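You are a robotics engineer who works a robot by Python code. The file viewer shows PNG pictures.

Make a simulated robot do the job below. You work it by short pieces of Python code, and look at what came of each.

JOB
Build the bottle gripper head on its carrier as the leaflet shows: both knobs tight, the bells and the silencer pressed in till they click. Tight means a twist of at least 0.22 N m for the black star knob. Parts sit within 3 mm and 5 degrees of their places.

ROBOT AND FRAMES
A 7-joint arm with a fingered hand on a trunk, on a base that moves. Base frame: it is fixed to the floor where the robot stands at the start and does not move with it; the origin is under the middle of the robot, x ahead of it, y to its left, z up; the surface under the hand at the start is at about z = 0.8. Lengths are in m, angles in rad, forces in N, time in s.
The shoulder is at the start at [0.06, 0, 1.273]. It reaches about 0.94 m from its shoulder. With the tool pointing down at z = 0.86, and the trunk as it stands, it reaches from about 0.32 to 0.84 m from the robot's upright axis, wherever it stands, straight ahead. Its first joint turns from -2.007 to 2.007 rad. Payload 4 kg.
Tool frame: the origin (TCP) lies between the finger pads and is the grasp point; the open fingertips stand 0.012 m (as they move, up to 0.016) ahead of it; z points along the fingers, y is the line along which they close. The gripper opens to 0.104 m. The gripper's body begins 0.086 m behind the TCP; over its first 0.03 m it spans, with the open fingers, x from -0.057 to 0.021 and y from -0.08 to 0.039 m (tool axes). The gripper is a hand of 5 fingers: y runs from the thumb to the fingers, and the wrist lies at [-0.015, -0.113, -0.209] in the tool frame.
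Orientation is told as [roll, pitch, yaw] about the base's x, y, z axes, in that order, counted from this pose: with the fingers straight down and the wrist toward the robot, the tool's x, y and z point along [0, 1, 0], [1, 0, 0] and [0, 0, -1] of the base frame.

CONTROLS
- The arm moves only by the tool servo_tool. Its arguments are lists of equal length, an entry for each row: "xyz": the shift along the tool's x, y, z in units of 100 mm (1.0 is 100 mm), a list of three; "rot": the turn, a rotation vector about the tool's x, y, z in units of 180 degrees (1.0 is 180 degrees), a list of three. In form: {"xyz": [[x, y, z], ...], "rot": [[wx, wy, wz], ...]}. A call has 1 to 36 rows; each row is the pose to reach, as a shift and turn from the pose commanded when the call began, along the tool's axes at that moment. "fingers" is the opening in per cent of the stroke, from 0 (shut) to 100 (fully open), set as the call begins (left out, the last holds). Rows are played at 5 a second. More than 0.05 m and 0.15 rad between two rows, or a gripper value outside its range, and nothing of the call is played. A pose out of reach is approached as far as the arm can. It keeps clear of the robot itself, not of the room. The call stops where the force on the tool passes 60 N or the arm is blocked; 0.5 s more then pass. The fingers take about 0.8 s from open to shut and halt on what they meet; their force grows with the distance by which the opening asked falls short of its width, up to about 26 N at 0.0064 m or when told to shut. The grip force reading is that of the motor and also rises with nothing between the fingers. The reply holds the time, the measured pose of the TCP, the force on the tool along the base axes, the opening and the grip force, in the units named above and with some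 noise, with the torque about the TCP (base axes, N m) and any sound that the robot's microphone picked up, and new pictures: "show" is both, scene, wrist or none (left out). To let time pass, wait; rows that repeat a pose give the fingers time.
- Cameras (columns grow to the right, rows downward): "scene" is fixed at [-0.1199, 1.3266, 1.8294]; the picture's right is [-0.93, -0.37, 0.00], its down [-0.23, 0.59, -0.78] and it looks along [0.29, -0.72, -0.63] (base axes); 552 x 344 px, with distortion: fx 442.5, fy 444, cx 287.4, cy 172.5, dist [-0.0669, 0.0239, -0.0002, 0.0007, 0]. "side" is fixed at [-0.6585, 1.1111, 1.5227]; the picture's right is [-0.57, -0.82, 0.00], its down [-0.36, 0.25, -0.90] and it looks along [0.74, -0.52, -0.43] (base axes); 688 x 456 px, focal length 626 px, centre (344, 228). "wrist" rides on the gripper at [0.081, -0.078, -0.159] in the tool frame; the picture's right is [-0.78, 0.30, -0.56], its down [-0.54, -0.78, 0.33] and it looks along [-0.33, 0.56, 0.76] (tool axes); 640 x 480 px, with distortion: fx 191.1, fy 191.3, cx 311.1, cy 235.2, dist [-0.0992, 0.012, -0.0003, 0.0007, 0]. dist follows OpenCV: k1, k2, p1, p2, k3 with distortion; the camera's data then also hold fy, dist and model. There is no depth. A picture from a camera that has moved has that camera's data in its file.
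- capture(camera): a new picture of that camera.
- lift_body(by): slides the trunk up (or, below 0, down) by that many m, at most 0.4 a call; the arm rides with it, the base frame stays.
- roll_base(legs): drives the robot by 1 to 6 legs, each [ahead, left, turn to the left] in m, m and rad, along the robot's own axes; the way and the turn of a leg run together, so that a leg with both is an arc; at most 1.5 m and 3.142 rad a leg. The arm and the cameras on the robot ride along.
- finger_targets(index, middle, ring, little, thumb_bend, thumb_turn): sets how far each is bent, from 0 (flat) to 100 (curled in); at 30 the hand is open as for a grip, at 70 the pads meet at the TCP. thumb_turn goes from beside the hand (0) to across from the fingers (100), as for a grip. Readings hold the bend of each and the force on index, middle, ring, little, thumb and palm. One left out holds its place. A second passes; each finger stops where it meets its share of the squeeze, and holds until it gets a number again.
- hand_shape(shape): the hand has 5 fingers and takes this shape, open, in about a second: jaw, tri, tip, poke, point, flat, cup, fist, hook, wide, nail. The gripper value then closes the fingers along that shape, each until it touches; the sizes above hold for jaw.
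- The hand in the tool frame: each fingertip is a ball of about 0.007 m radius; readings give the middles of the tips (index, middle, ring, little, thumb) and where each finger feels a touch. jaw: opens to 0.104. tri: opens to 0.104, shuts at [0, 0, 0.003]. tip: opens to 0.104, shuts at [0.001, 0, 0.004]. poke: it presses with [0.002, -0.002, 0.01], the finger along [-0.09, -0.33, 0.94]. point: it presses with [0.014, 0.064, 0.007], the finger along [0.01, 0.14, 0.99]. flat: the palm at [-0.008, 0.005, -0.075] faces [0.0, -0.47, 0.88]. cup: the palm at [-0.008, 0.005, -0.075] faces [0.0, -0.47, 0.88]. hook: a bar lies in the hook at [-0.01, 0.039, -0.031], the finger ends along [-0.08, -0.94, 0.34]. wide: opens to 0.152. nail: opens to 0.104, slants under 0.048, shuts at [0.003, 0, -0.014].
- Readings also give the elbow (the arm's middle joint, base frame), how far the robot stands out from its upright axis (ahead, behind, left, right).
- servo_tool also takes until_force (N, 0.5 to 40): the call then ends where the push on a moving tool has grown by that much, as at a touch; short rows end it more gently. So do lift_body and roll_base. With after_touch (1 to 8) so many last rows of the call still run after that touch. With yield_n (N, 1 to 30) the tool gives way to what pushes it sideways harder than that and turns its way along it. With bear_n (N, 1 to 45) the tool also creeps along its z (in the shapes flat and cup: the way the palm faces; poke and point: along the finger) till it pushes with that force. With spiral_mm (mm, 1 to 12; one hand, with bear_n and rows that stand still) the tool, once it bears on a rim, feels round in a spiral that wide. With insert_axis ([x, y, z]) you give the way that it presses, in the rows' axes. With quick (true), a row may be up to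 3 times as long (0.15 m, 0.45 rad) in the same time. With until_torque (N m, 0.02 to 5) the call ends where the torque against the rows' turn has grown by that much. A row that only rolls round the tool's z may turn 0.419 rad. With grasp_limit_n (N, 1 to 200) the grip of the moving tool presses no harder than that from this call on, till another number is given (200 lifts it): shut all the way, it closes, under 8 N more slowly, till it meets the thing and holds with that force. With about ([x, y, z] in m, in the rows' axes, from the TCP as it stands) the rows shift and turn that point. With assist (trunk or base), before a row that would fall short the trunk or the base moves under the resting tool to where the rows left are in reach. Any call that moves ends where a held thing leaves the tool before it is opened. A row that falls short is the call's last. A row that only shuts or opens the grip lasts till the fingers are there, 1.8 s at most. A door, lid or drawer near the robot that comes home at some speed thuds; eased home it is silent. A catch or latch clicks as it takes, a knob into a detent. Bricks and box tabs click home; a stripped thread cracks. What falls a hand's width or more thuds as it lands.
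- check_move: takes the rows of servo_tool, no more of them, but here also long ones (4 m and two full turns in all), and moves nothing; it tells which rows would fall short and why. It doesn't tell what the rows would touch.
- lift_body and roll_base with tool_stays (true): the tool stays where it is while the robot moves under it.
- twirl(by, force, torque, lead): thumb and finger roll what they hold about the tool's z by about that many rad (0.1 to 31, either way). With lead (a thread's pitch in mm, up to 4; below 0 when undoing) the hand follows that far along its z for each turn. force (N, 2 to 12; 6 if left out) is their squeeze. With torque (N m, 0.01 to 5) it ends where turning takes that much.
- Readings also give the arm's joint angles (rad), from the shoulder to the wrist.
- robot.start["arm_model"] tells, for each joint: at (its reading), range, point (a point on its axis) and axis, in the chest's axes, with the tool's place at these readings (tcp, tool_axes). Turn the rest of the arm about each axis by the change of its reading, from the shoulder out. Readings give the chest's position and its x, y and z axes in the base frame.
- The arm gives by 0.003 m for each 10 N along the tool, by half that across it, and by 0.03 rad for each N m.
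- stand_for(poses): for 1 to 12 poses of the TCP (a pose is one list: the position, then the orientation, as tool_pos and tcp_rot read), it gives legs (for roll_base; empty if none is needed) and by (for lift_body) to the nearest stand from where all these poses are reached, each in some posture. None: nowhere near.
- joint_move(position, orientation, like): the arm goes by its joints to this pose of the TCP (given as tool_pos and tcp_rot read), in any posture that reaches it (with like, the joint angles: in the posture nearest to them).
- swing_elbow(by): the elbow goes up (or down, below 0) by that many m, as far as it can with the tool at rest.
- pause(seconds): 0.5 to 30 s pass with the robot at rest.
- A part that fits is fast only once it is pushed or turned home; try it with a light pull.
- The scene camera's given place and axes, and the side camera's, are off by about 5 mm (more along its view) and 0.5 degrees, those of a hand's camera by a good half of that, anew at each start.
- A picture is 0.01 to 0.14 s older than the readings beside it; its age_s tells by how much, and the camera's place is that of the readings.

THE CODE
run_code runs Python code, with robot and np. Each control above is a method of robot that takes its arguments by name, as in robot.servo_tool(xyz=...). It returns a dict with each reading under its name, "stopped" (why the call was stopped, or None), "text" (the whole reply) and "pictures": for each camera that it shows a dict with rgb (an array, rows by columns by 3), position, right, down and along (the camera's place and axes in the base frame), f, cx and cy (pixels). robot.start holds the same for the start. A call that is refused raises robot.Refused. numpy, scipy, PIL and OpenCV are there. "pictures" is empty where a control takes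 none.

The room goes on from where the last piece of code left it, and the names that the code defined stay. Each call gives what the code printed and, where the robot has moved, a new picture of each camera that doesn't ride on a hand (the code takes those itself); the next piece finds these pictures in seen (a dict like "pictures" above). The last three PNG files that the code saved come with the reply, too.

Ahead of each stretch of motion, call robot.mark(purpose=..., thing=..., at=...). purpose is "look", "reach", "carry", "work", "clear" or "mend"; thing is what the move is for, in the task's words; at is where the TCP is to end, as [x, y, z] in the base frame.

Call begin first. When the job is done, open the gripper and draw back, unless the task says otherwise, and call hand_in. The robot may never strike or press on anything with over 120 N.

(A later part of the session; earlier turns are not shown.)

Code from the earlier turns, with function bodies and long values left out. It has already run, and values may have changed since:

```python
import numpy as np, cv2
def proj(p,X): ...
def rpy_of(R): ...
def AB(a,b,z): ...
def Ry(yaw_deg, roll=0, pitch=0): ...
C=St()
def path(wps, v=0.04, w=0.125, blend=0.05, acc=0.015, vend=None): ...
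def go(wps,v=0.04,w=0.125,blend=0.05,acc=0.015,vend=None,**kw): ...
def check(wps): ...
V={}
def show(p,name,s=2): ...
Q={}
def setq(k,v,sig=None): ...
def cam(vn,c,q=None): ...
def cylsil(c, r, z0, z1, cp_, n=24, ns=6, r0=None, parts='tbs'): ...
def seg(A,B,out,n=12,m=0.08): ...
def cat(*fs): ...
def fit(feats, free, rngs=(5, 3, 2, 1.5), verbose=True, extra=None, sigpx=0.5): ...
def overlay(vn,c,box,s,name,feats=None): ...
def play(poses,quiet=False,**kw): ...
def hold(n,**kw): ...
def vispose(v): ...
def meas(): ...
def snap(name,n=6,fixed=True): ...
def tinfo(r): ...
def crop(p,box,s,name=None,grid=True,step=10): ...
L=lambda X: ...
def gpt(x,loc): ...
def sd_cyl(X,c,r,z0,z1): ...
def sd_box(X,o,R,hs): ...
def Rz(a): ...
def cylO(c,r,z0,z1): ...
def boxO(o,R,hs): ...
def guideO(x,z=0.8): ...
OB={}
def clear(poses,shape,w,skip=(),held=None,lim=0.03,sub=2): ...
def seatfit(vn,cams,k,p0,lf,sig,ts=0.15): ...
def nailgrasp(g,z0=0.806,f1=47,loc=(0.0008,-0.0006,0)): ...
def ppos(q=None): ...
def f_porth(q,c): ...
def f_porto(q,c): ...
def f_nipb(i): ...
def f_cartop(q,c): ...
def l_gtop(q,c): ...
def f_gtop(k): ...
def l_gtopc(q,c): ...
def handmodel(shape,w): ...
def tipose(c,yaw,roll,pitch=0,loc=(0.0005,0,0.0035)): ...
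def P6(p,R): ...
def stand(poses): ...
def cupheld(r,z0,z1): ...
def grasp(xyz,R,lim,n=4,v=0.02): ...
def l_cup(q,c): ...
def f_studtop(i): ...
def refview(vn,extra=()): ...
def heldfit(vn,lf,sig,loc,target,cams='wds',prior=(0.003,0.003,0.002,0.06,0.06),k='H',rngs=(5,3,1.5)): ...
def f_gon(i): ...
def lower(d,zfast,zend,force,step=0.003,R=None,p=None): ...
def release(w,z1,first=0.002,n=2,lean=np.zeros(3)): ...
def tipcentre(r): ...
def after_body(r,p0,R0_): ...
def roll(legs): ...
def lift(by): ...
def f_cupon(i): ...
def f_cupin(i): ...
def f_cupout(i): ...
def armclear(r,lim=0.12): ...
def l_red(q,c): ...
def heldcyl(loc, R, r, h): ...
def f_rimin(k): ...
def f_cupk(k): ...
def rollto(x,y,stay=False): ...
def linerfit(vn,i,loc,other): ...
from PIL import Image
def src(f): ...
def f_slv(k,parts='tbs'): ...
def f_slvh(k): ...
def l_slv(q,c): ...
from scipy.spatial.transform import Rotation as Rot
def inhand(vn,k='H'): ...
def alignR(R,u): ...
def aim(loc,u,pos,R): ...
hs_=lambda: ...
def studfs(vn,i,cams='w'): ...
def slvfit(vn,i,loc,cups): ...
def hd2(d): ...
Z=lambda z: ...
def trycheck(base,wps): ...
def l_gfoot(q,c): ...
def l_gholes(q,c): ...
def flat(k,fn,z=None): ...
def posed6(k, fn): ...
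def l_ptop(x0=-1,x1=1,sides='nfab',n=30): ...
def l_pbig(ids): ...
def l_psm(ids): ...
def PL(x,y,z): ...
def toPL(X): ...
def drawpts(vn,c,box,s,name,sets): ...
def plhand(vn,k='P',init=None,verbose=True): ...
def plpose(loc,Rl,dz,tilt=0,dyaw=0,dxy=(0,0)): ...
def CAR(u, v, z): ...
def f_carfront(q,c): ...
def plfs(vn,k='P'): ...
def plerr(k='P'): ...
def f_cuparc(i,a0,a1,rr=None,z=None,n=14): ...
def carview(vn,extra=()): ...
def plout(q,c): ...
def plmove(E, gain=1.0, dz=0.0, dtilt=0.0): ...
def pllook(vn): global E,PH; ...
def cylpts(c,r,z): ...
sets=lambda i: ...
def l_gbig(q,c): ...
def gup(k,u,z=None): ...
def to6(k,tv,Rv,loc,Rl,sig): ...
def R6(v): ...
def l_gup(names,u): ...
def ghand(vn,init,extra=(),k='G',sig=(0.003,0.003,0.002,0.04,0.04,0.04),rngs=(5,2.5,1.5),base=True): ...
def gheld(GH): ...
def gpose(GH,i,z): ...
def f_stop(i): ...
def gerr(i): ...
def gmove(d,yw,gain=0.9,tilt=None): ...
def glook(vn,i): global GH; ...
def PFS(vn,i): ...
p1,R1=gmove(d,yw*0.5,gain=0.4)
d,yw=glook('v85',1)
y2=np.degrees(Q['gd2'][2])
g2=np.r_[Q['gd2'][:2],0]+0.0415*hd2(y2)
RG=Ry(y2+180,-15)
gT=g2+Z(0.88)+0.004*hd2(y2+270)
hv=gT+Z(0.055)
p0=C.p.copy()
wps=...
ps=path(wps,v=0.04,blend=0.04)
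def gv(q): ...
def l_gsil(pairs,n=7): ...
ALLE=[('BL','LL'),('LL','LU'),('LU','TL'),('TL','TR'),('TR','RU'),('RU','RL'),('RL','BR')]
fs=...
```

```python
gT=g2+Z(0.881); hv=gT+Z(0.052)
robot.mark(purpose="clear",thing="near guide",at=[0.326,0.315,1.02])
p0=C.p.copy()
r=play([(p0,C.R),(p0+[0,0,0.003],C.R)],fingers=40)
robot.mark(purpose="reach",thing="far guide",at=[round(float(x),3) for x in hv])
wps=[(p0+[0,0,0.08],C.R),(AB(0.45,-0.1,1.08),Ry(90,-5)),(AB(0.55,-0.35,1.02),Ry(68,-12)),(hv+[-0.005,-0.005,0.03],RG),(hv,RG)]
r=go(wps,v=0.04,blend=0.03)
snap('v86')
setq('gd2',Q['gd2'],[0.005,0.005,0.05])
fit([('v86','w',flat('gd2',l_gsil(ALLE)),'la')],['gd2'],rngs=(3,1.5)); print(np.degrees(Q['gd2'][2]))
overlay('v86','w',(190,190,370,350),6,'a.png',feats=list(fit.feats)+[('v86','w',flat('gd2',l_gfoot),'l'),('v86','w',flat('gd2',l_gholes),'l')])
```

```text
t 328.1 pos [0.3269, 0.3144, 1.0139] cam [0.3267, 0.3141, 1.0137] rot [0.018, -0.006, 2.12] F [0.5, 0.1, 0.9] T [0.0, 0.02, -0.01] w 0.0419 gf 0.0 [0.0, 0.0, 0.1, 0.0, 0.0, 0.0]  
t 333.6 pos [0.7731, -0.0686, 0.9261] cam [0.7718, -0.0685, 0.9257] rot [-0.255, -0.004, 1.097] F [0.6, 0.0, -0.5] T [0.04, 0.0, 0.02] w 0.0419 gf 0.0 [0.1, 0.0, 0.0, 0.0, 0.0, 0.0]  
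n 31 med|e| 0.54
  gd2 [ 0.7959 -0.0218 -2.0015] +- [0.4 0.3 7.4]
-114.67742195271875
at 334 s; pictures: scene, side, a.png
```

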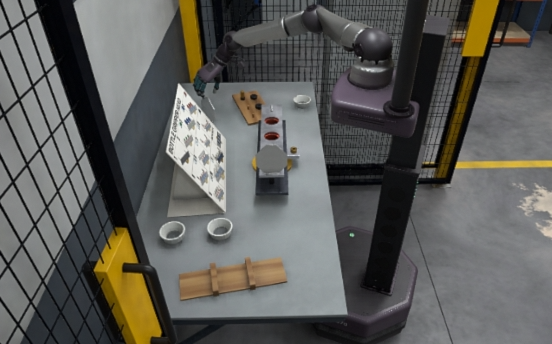

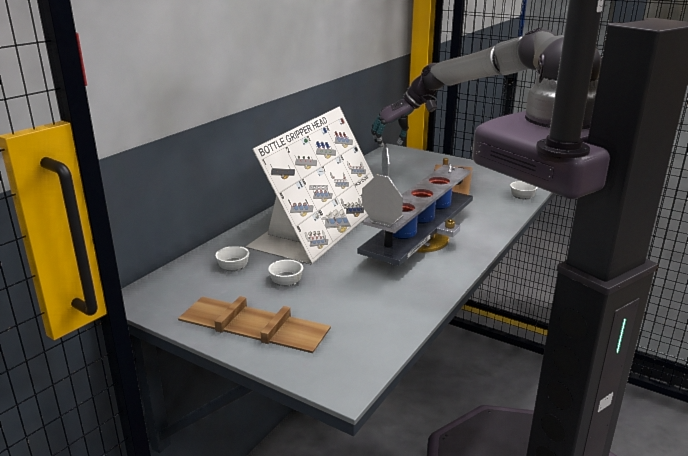

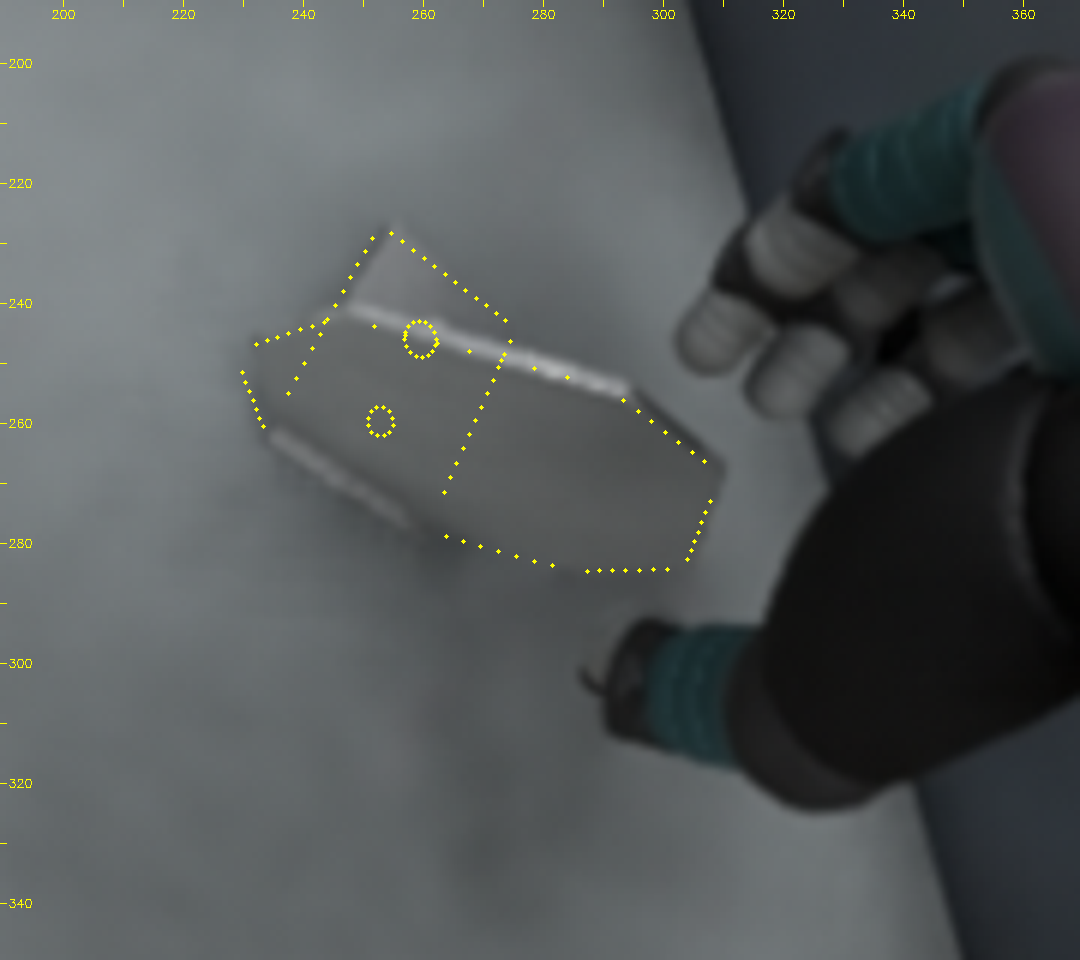

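```python
print(C.p,meas()[0],np.degrees(Rot.from_matrix(meas()[1]@C.R.T).as_rotvec()))
def l_gstrip(a,b,n=10):
    def f(q,c):
        G=gv(q); A=np.array([0,*G[a]]);B=np.array([0,*G[b]]); ui,uo=q['gu'][6:8]
        return cat(seg(A+[ui,0,0],B+[ui,0,0],[-1,0,0],n,0.1),seg(A+[uo,0,0],B+[uo,0,0],[1,0,0],n,0.1))
    return f
def l_gcorner(sg):
    def f(q,c):
        u0,hw=q['gf'][:2]; th=q['gf'][5]
        return cat(seg([-u0,sg*hw,th],[-u0,-sg*0.012,th],[-1,0,0],8),seg([-u0,sg*hw,th],[0.002,sg*hw,th],[0,sg,0],6))
    return f
p=cam('v86','w'); cl_=Rot.from_rotvec([0,0,Q['gd2'][2]]).as_matrix().T@(p['position']-np.r_[Q['gd2'][:2],0.8]); print('camera in guide frame',cl_)
setq('gd2',[0.7969,-0.0231,-2.0357],[0.003,0.003,0.01])
fs=[('v86','w',flat('gd2',l_gstrip('TL','LU')),'l'),('v86','w',flat('gd2',l_gsil([('BL','LL'),('LL','LU'),('TL','TR'),('TR','RU'),('RU','RL')])),'k'),('v86','w',flat('gd2',l_gcorner(-1)),'la')]
fit(fs,['gd2'],rngs=(4,2.5,1.5)); print(np.degrees(Q['gd2'][2]))
overlay('v86','w',(215,215,325,300),9,'a.png')
```

```text
[ 0.7783574  -0.06016231  0.933     ] [ 0.77270981 -0.06858213  0.92599087] [ 0.37069662  0.28109992 -0.55091313]
camera in guide frame [ 0.12373156 -0.11898425  0.25921416]
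n 48 med|e| 0.287
  gd2 [ 0.8001 -0.0203 -2.0233] +- [0.3 0.2 5.1]
-115.92790436414494
at 334 s; pictures: a.png
```

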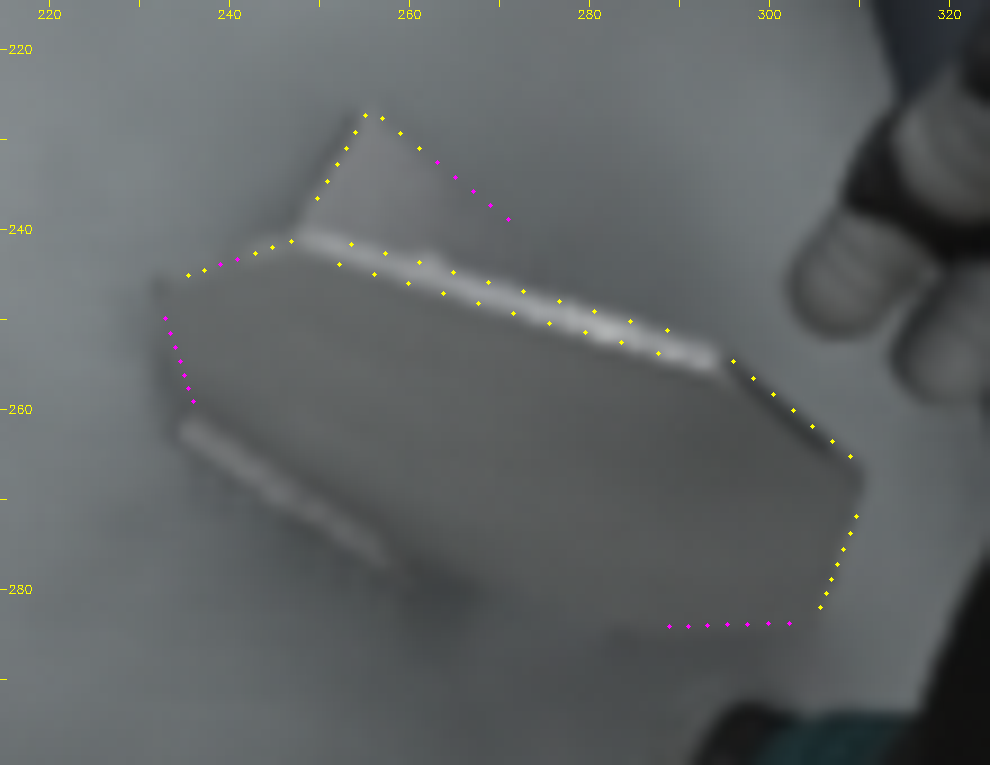

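```python
def l_glip(q,c):
    hw,th=q['gf'][1],q['gf'][5]; uo,ue=q['gu'][7:9]
    return cat(seg([ue,-hw,th],[ue,hw,th],[1,0,0],8),seg([uo,-hw,th],[uo,hw,th],[-1,0,0],8))
def g2feats(vn,k='G'):
    return [(vn,'w',posed6(k,l_gstrip('TL','LU')),'l'),(vn,'w',posed6(k,l_gsil([('BL','LL'),('LL','LU'),('TL','TR'),('TR','RU')])),'k'),(vn,'w',posed6(k,l_gcorner(-1)),'la'),(vn,'w',posed6(k,l_glip),'l')]
setq('G',[0.7985,-0.0215,0.802,0,0,-2.03],[0.004,0.004,0.004,1e-4,1e-4,0.02])
fit(g2feats('v86'),['G'],rngs=(4,2.5,1.5)); print(np.degrees(Q['G'][5]))
overlay('v86','w',(215,215,325,300),9,'a.png')
a=V['v86']['w']['rgb'][215:300,215:325].astype(float); a=np.clip((a-60)*3,0,255).astype(np.uint8)
Image.fromarray(a).resize((990,765),Image.BICUBIC).save('b.png')
```

```text
n 61 med|e| 0.22
  G [ 0.7985 -0.021   0.8022 -0.      0.     -2.0305] +- [0.5 0.2 0.7 0.1 0.1 4.8]
-116.33934757793844
at 334 s; pictures: a.png, b.png
```

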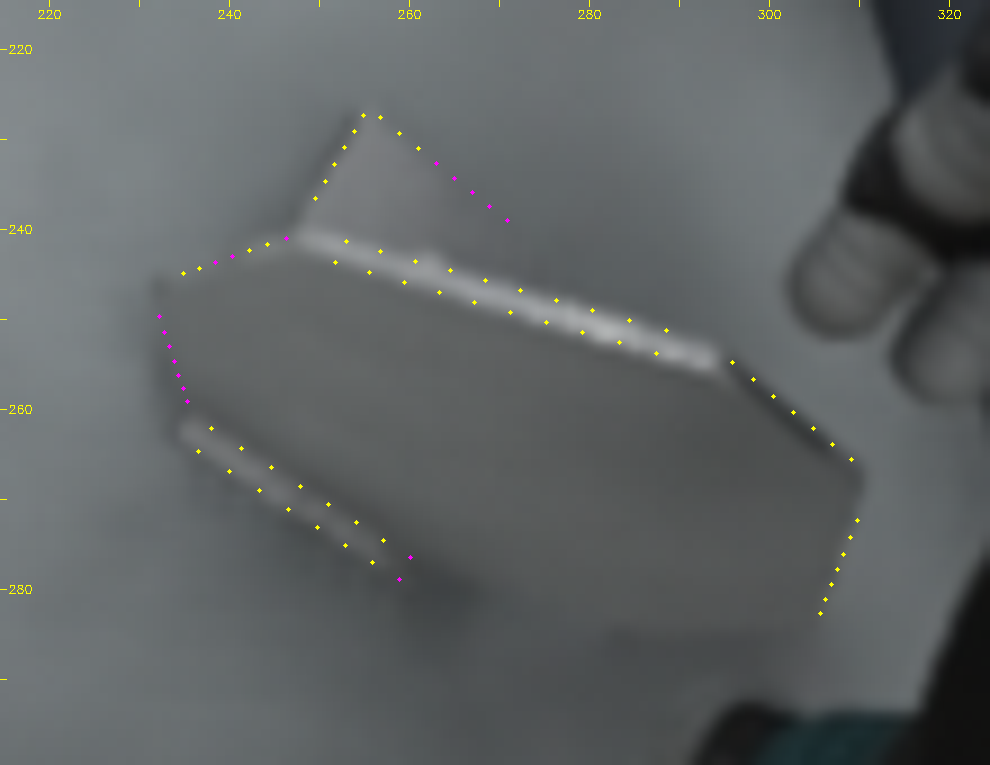

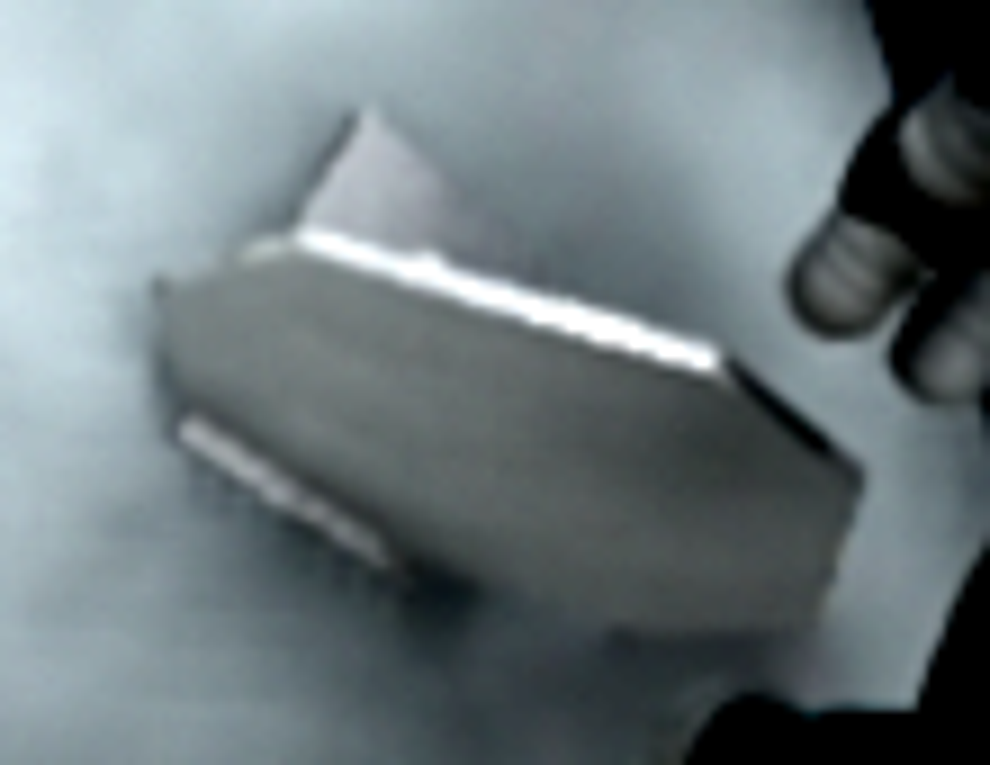

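```python
G2=Q['G'].copy(); y2=np.degrees(G2[5]); gT=G2[:3]+0.0414*hd2(y2)+Z(0.080)
tv,Rv=vispose('v86'); print('upright in tool',Rv.T@(gT-tv))
# bring my record of the commanded pose back onto the measured one
C.p=tv.copy(); C.R=Rv.copy()
RG=Ry(y2+180,-15)
robot.mark(purpose="reach",thing="far guide",at=[round(float(x),3) for x in gT])
r=go([(np.r_[gT[:2],C.p[2]-0.008],RG),(gT,RG)],v=0.018,acc=0.008,blend=0.004,fingers=32)
snap('v87')
setq('G',G2,[0.004,0.004,0.003,1e-4,1e-4,0.02])
fit(g2feats('v87'),['G'],rngs=(4,2.5,1.5)); tv,Rv=vispose('v87')
print('upright in tool',Rv.T@(Q['G'][:3]+0.0414*hd2(np.degrees(Q['G'][5]))+Z(0.080)-tv), np.degrees(Q['G'][5]), r['fingertips'])
overlay('v87','w',(215,205,345,305),8,'a.png')
```

```text
upright in tool [0.00927901 0.01250363 0.04290594]
t 335.1 pos [0.7825, -0.0569, 0.8844] cam [0.783, -0.057, 0.8834] rot [-0.26, 0.005, 1.117] F [0.8, -1.1, 0.1] T [0.01, -0.02, -0.05] w 0.0316 gf 0.0 [0.0, 0.0, 0.0, 0.0, 0.0, 0.1]  
n 43 med|e| 0.186
  G [ 0.7979 -0.0215  0.8031 -0.      0.     -2.0309] +- [0.7 0.3 1.2 0.1 0.1 5.9]
upright in tool [ 0.00231824 -0.00287042  0.00047231] -116.35918984638563 [[0.0058, 0.0231, 0.0044], [-0.0109, 0.0243, 0.0041], [-0.0285, 0.0246, -0.0002], [-0.0416, 0.0265, -0.013], [0.0001, -0.0239, 0.0025]]
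at 335 s; pictures: scene, side, a.png
```

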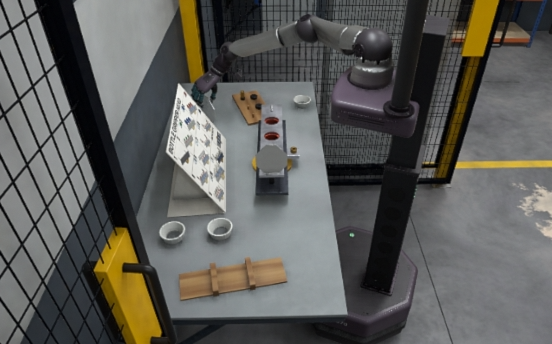

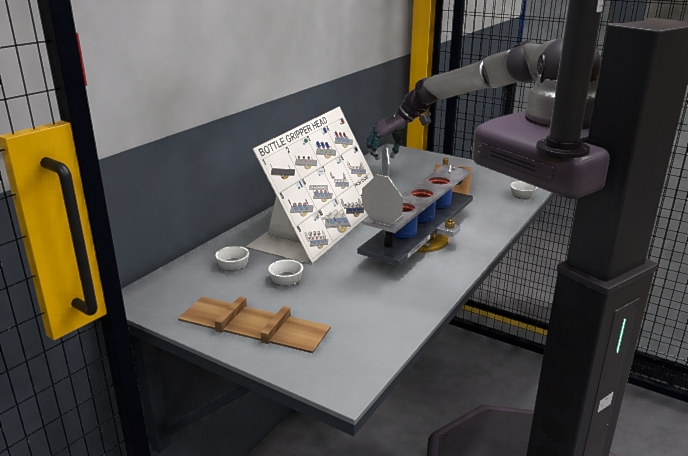

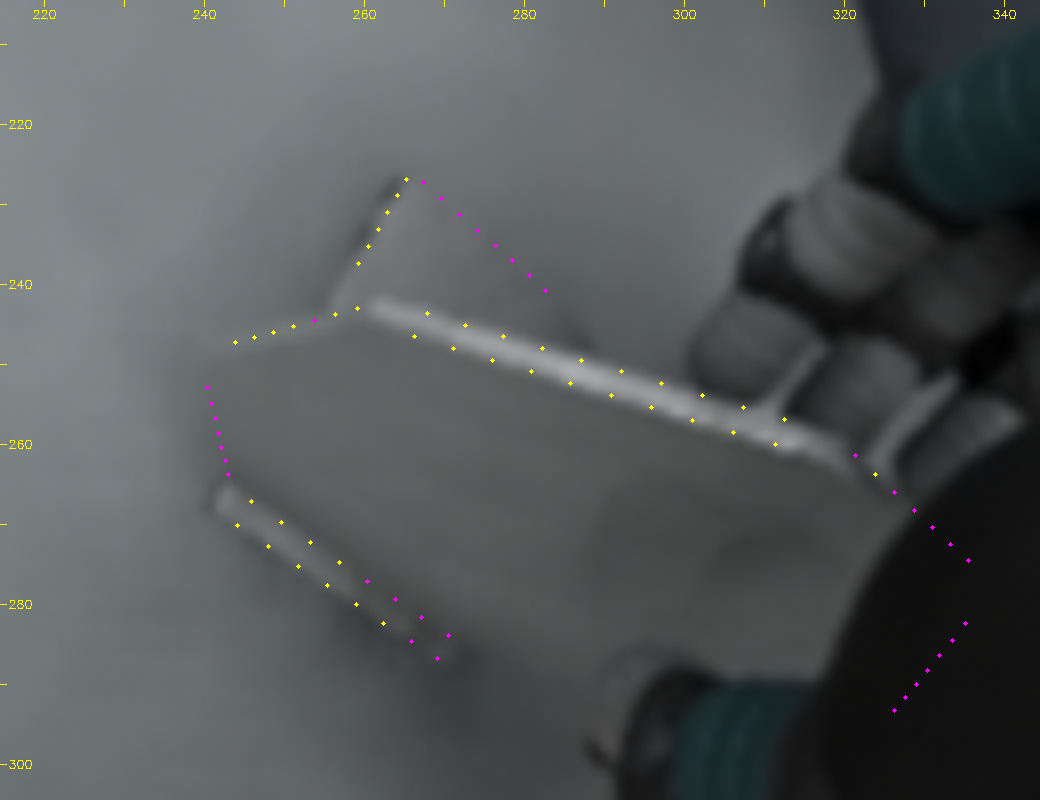

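```python
r=play([(C.p+C.R@np.array([0.0008,-0.0017,0]),C.R)],quiet=True)
r=hold(3,fingers=0,grasp_limit_n=200); tinfo(r); print(r['fingertips'])
snap('v88')
def g2feats(vn,k='G'):
    return [(vn,'w',posed6(k,l_gstrip('TL','LU')),'l'),(vn,'w',posed6(k,l_gsil([('BL','LL'),('LL','LU')])),'la'),(vn,'w',posed6(k,l_gcorner(-1)),'la'),(vn,'w',posed6(k,l_glip),'l')]
tv,Rv=vispose('v88')
g=Q['G'].copy(); c_=g[:3]+0.0414*hd2(np.degrees(g[5])); g[5]-=np.radians(7); g[:3]=c_-0.0414*hd2(np.degrees(g[5]))
setq('G',g,[0.004,0.004,0.001,0.01,0.01,0.06])
fit(g2feats('v88'),['G'],rngs=(5,3,1.5)); v=Q['G']; GH=(Rv.T@(v[:3]-tv),Rv.T@R6(v)); print(GH[0],np.degrees(v[3:]))
overlay('v88','w',(215,205,345,305),8,'a.png')
```

```text
t 338.0 pos [0.7795, -0.0581, 0.8823] cam [0.7803, -0.0581, 0.8845] rot [-0.26, 0.003, 1.117] F [-0.2, 0.5, 0.4] T [0.04, 0.02, -0.01] w 0.0001 gf 25.4 [14.6, 6.6, 2.1, 0.1, 23.2, 0.0]  
    ['mean force: [-0.02, 0.09, 0.18]', 'touch: [[0.0073, 0.0014, 0.0047], [-0.0096, -0.0007, 0.0026], [-0.0257, -0.0029, 0.0], -, [0.0006, -0.0013, 0.002]]']
  tip 0 [0.008, 0.0057, 0.0039] touch-centre [-0.7 -4.3  0.8] 14.6
  tip 1 [-0.01, 0.0039, 0.004] touch-centre [ 0.4 -4.6 -1.4] 6.6
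  tip 4 [0.0015, -0.006, 0.002] touch-centre [-0.9  4.7  0. ] 23.2
[[0.008, 0.0057, 0.0039], [-0.01, 0.0039, 0.004], [-0.0273, 0.0017, 0.0001], [-0.0428, 0.0018, -0.0121], [0.0015, -0.006, 0.002]]
n 44 med|e| 0.229
  G [ 0.8006 -0.0238  0.8031  0.0089  0.0118 -2.1959] +- [0.6 0.3 0.9 4.4 8.  7.2]
[0.01687194 0.04031119 0.07795743] [   0.50719008    0.67648561 -125.81672778]
at 338 s; pictures: scene, side, a.png
```

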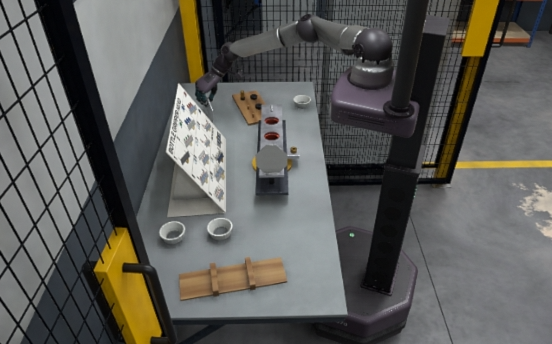

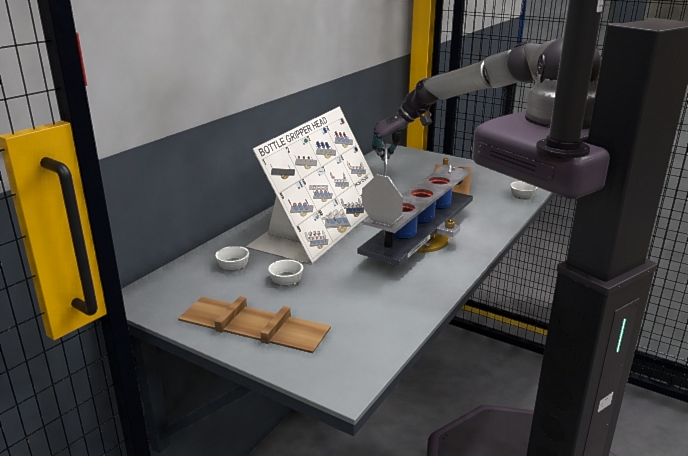

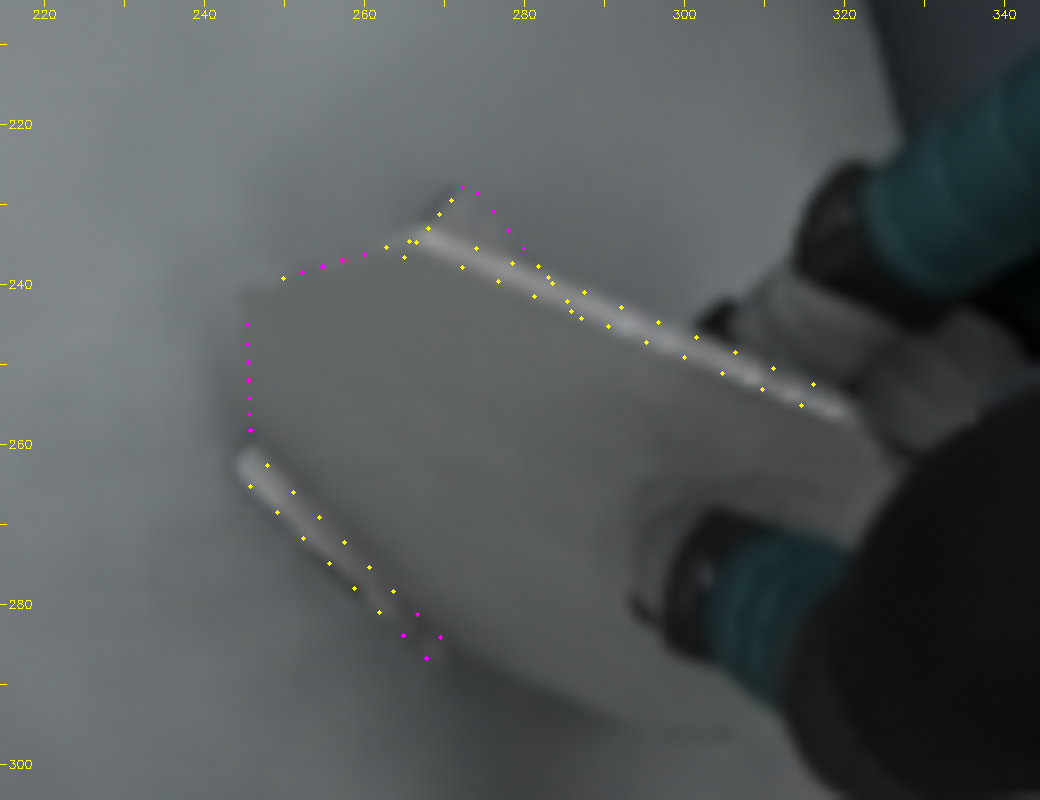

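```python
OB.pop('gd2',None)
# true height of the foot is the bench: the fitted z is the view's own
pT,RT=gpose(GH,2,0.9535+0.010)
p0=C.p.copy()
wps=[(p0+[-0.005,-0.005,0.05],C.R),(AB(0.58,-0.35,1.04),Ry(85,-15)),(pT+[0.025,-0.02,0.03],RT),(pT+[0,0,0.014],RT),(pT,RT)]
ps=path(wps,v=0.03,acc=0.01)
print(len(ps),clear(ps[1:],'jaw',0.003,lim=0.08,held=gheld(GH))); print(check(ps+[(pT-[0,0,0.038],RT)]).split('\n')[0])
print(pT,np.degrees(rpy_of(RT)))
```

```text
16 [('stud2', 9, 'held', 14), ('table', 29, 'held', 0), ('plate', 36, 'held', 14), ('slv2', 45, 'held', 14), ('cup3', 48, 'held', 14)]
every row is in reach
[ 0.49285517 -0.06995987  1.04337524] [-15.69033322   0.37177519 122.63797944]
at 338 s; pictures: scene, side
```

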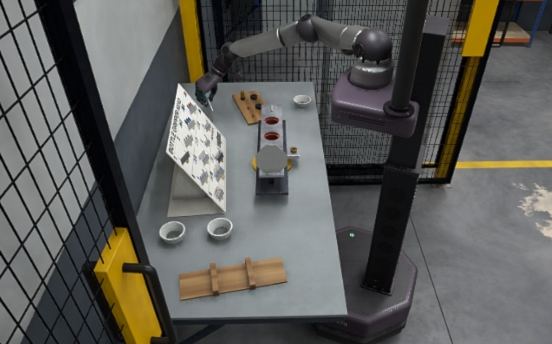

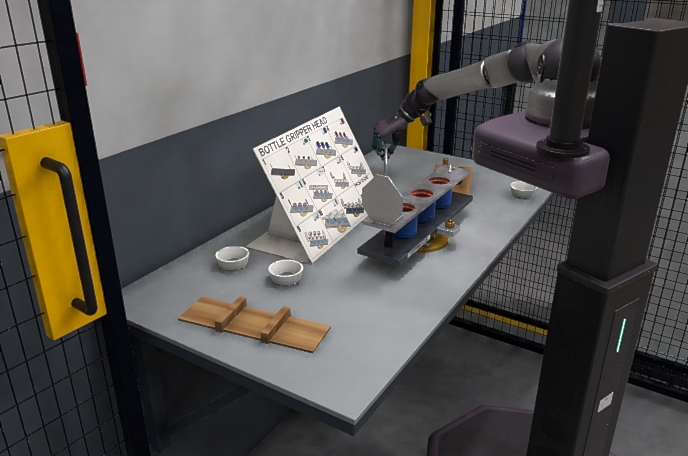

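```python
robot.mark(purpose="carry",thing="far guide onto the right stud",at=[round(float(x),3) for x in pT])
r=play(ps); tinfo(r)
snap('v89'); show(V['v89']['w'],'w.png')
print(C.p,meas()[0],np.degrees(Rot.from_matrix(meas()[1]@C.R.T).as_rotvec()))
tv,Rv=vispose('v89'); to6('G',tv,Rv,*GH,[0.003,0.003,0.002,0.03,0.03,0.04])
fit(g2feats('v89'),['G'],rngs=(4,2.5,1.5)); v=Q['G']; GH=(Rv.T@(v[:3]-tv),Rv.T@R6(v)); print(GH[0],np.degrees(v[3:]))
overlay('v89','w',(205,190,345,310),7,'a.png')
gerr(2)
crop(cam('v89','d'),(420,105,485,185),12,'b.png')
```

```text
t 341.7 pos [0.4944, -0.0685, 1.0467] cam [0.4918, -0.0695, 1.0455] rot [-0.275, 0.003, 2.144] F [1.1, -0.4, -3.0] T [0.0, 0.0, -0.02] w 0.0001 gf 25.8 [14.9, 6.3, 2.2, 0.0, 23.0, 0.0]  
    ['touch: [[0.0056, 0.0034, 0.0039], [-0.0091, -0.0004, 0.0031], [-0.0262, -0.0047, -0.0019], -, [0.0002, -0.0007, 0.0033]]']
  tip 0 [0.0045, 0.0066, 0.0036] touch-centre [ 1.1 -3.2  0.3] 14.9
  tip 1 [-0.0111, 0.0031, 0.0039] touch-centre [ 2.  -3.5 -0.8] 6.3
  tip 4 [0.0004, -0.0059, 0.002] touch-centre [-0.2  5.2  1.3] 23.0
[ 0.49285517 -0.06995987  1.04337524] [ 0.49361433 -0.06879168  1.04634174] [0.25289172 0.04476411 0.20067228]
n 40 med|e| 0.134
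  G [ 0.4762 -0.0345  0.967  -0.0555  0.006  -1.211 ] +- [0.6 0.9 1.5 6.6 8.4 7.6]
[0.01779174 0.03843506 0.07734298] [ -3.18079433   0.34129679 -69.38591088]
guide-stud xy z mm [ 0.7 -0.7 13.5] yaw deg -2.13 tilt [-3.18  0.34]
at 342 s; pictures: scene, side, w.png, a.png, b.png
```

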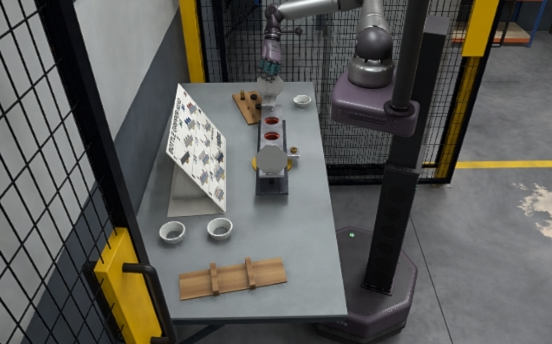

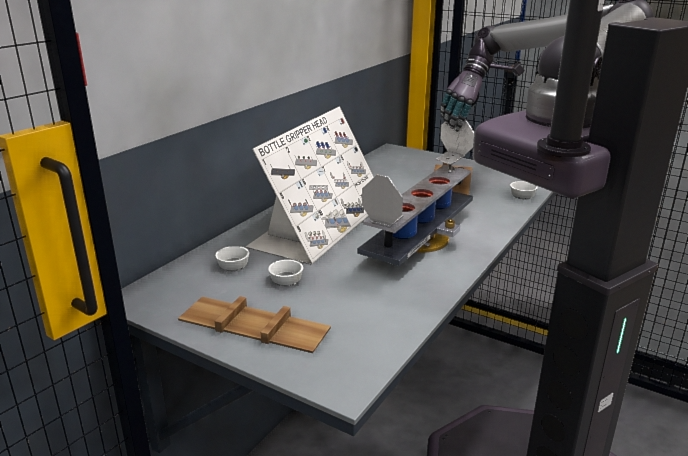

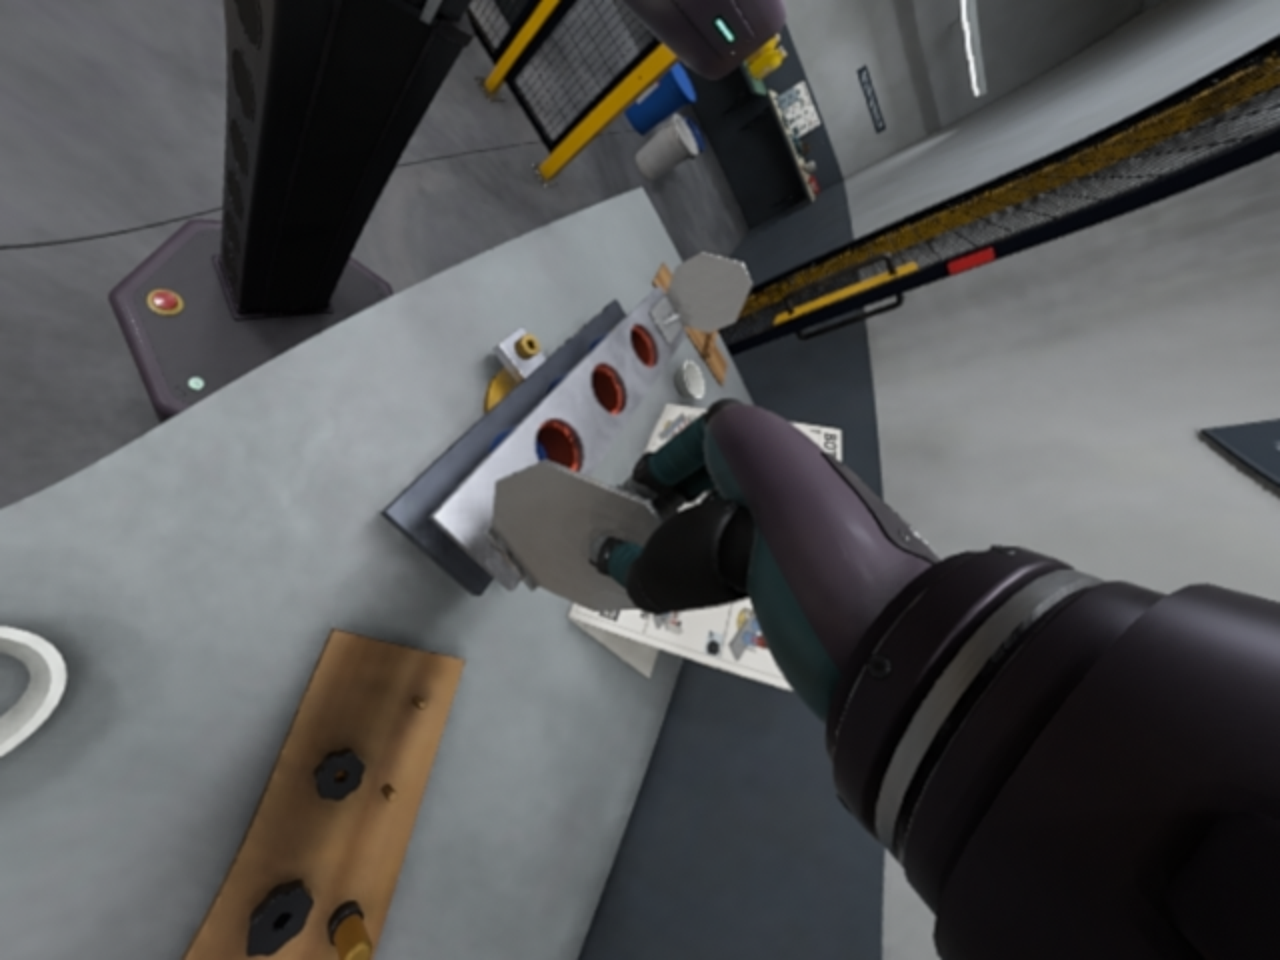

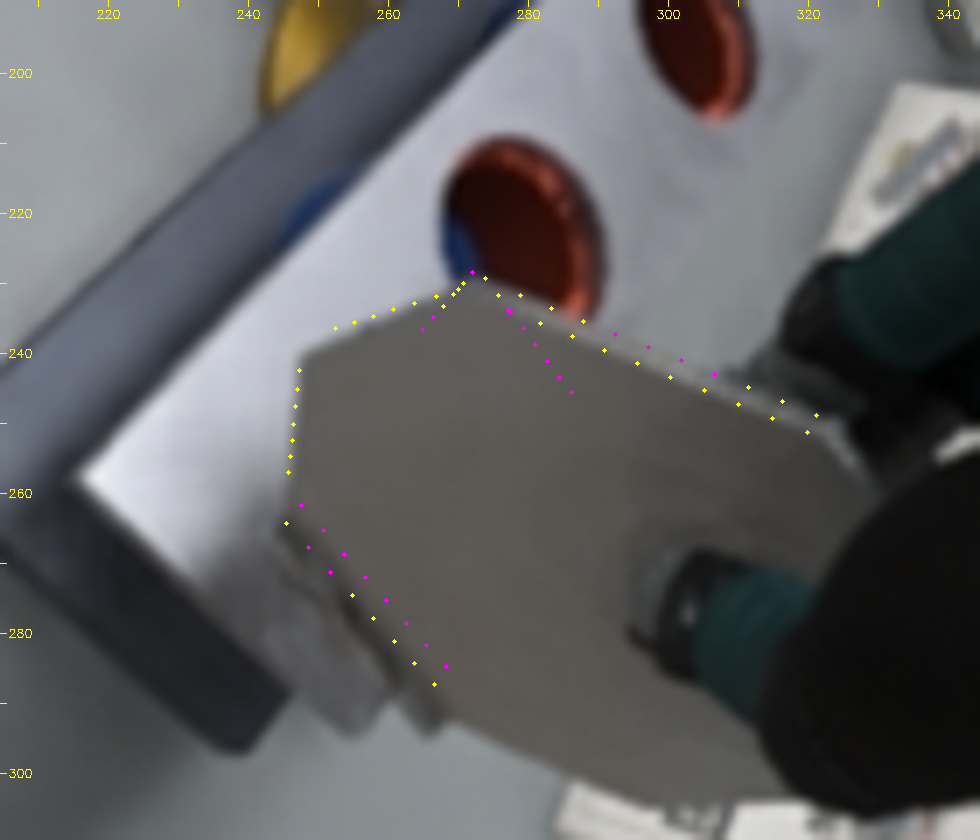

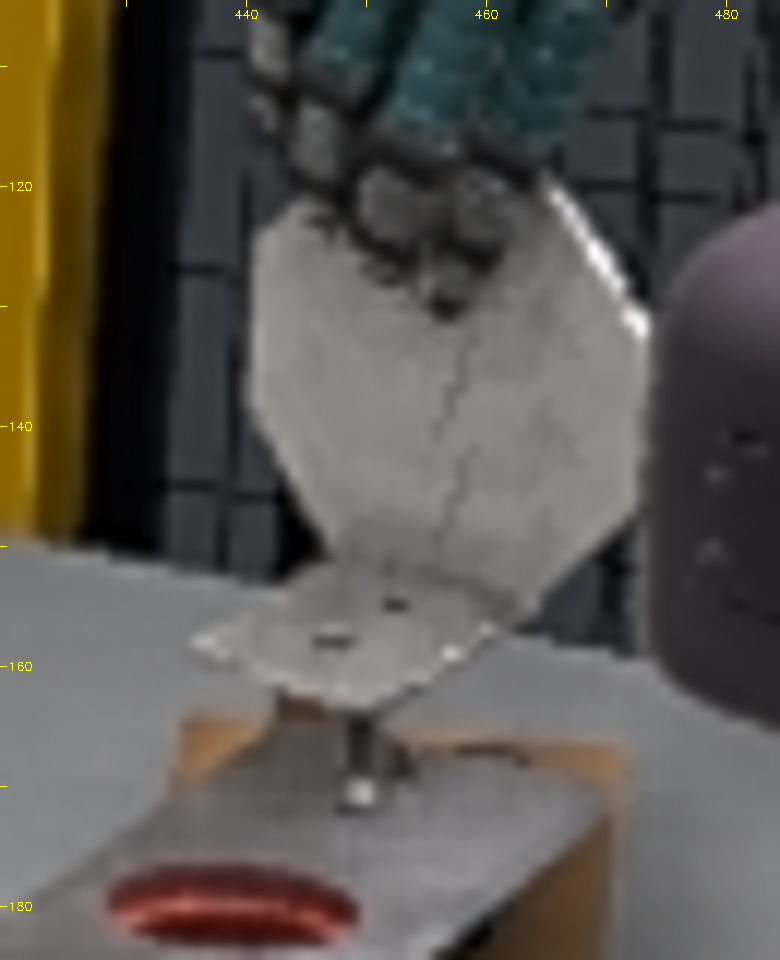

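```python
def PFS(vn,i):
    if i==1: return [(vn,'w',posed6('P',l_ptop(-0.98,0.0,'n',24)),'la'),(vn,'w',posed6('P',l_ptop(-0.6,0.0,'f',16)),'la'),(vn,'w',posed6('P',l_pbig([-1,0])),'la'),(vn,'w',f_porto,'y')]
    return [(vn,'w',posed6('P',l_ptop(-0.9,0.98,'n',40)),'l'),(vn,'w',posed6('P',lambda q,c: seg([0.22,-0.04,0],[0.22,-0.005,0],[1,0,0],8)),'l'),(vn,'w',posed6('P',l_pbig([-1,0,1])),'k'),(vn,'w',f_carfront,'k')]
fit(PFS('v89',2),['v_v89'],rngs=(3,1.5)); f0=list(fit.feats)
def g2all(vn,k='G'):
    return [(vn,'w',posed6(k,l_gsil([('BL','LL'),('LL','LU'),('RL','BR'),('RU','RL')])),'la'),(vn,'w',posed6(k,l_gstrip('TL','LU')),'l'),
            (vn,'d',posed6(k,l_gsil([('BL','LL'),('LU','TL'),('RU','RL'),('RL','BR')])),'l'),(vn,'d',posed6(k,l_gholes),'k'),
            (vn,'s',posed6(k,l_gsil([('BL','LL'),('LL','LU'),('RU','RL'),('RL','BR')])),'la')]
pd_=cam('v89','d'); print(proj(pd_,np.array([Q['G'][:3]+[0,0,0.003],Q['S2']])))
tv,Rv=vispose('v89'); 
setq('G',Q['G']+[0.003,0.004,0,0,0,0],[0.006,0.006,0.004,0.05,0.05,0.06])
fit(g2all('v89'),['G'],rngs=(4,2.5,1.5,1.2)); gerr(2)
overlay('v89','w',(185,130,345,310),6,'a.png',feats=f0+list(fit.feats))
ex=[('v89','d',posed6('G',l_gfoot),'l'),('v89','d',lambda q,c: cylsil(q['S2'][:2],0.004,0.926,0.9535,c,n=6,ns=5),'l'),('v89','s',posed6('G',l_gfoot),'l'),('v89','s',posed6('G',l_gholes),'l'),('v89','s',lambda q,c: cylsil(q['S2'][:2],0.004,0.926,0.9535,c,n=6,ns=5),'l')]
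overlay('v89','d',(420,105,485,185),12,'b.png',feats=list(fit.feats)+ex)
overlay('v89','s',(245,65,295,120),16,'c.png',feats=list(fit.feats)+ex)
```

```text
n 162 med|e| 0.183
  v_v89 [ 0.002   0.0024  0.0008 -0.0022  0.0001 -0.001 ] +- [0.4 0.4 0.4 0.9 1.  1.1]
[[450.20508819 156.5429014 ]
 [449.73054518 162.51447428]]
n 98 med|e| 0.18
  G [ 0.4841 -0.0333  0.9611 -0.0638 -0.0318 -1.2849] +- [ 0.9  0.5  0.5  7.4  8.2 10.8]
guide-stud xy z mm [8.6 0.5 7.6] yaw deg -6.36 tilt [-3.65 -1.82]
at 342 s; pictures: a.png, b.png, c.png
```

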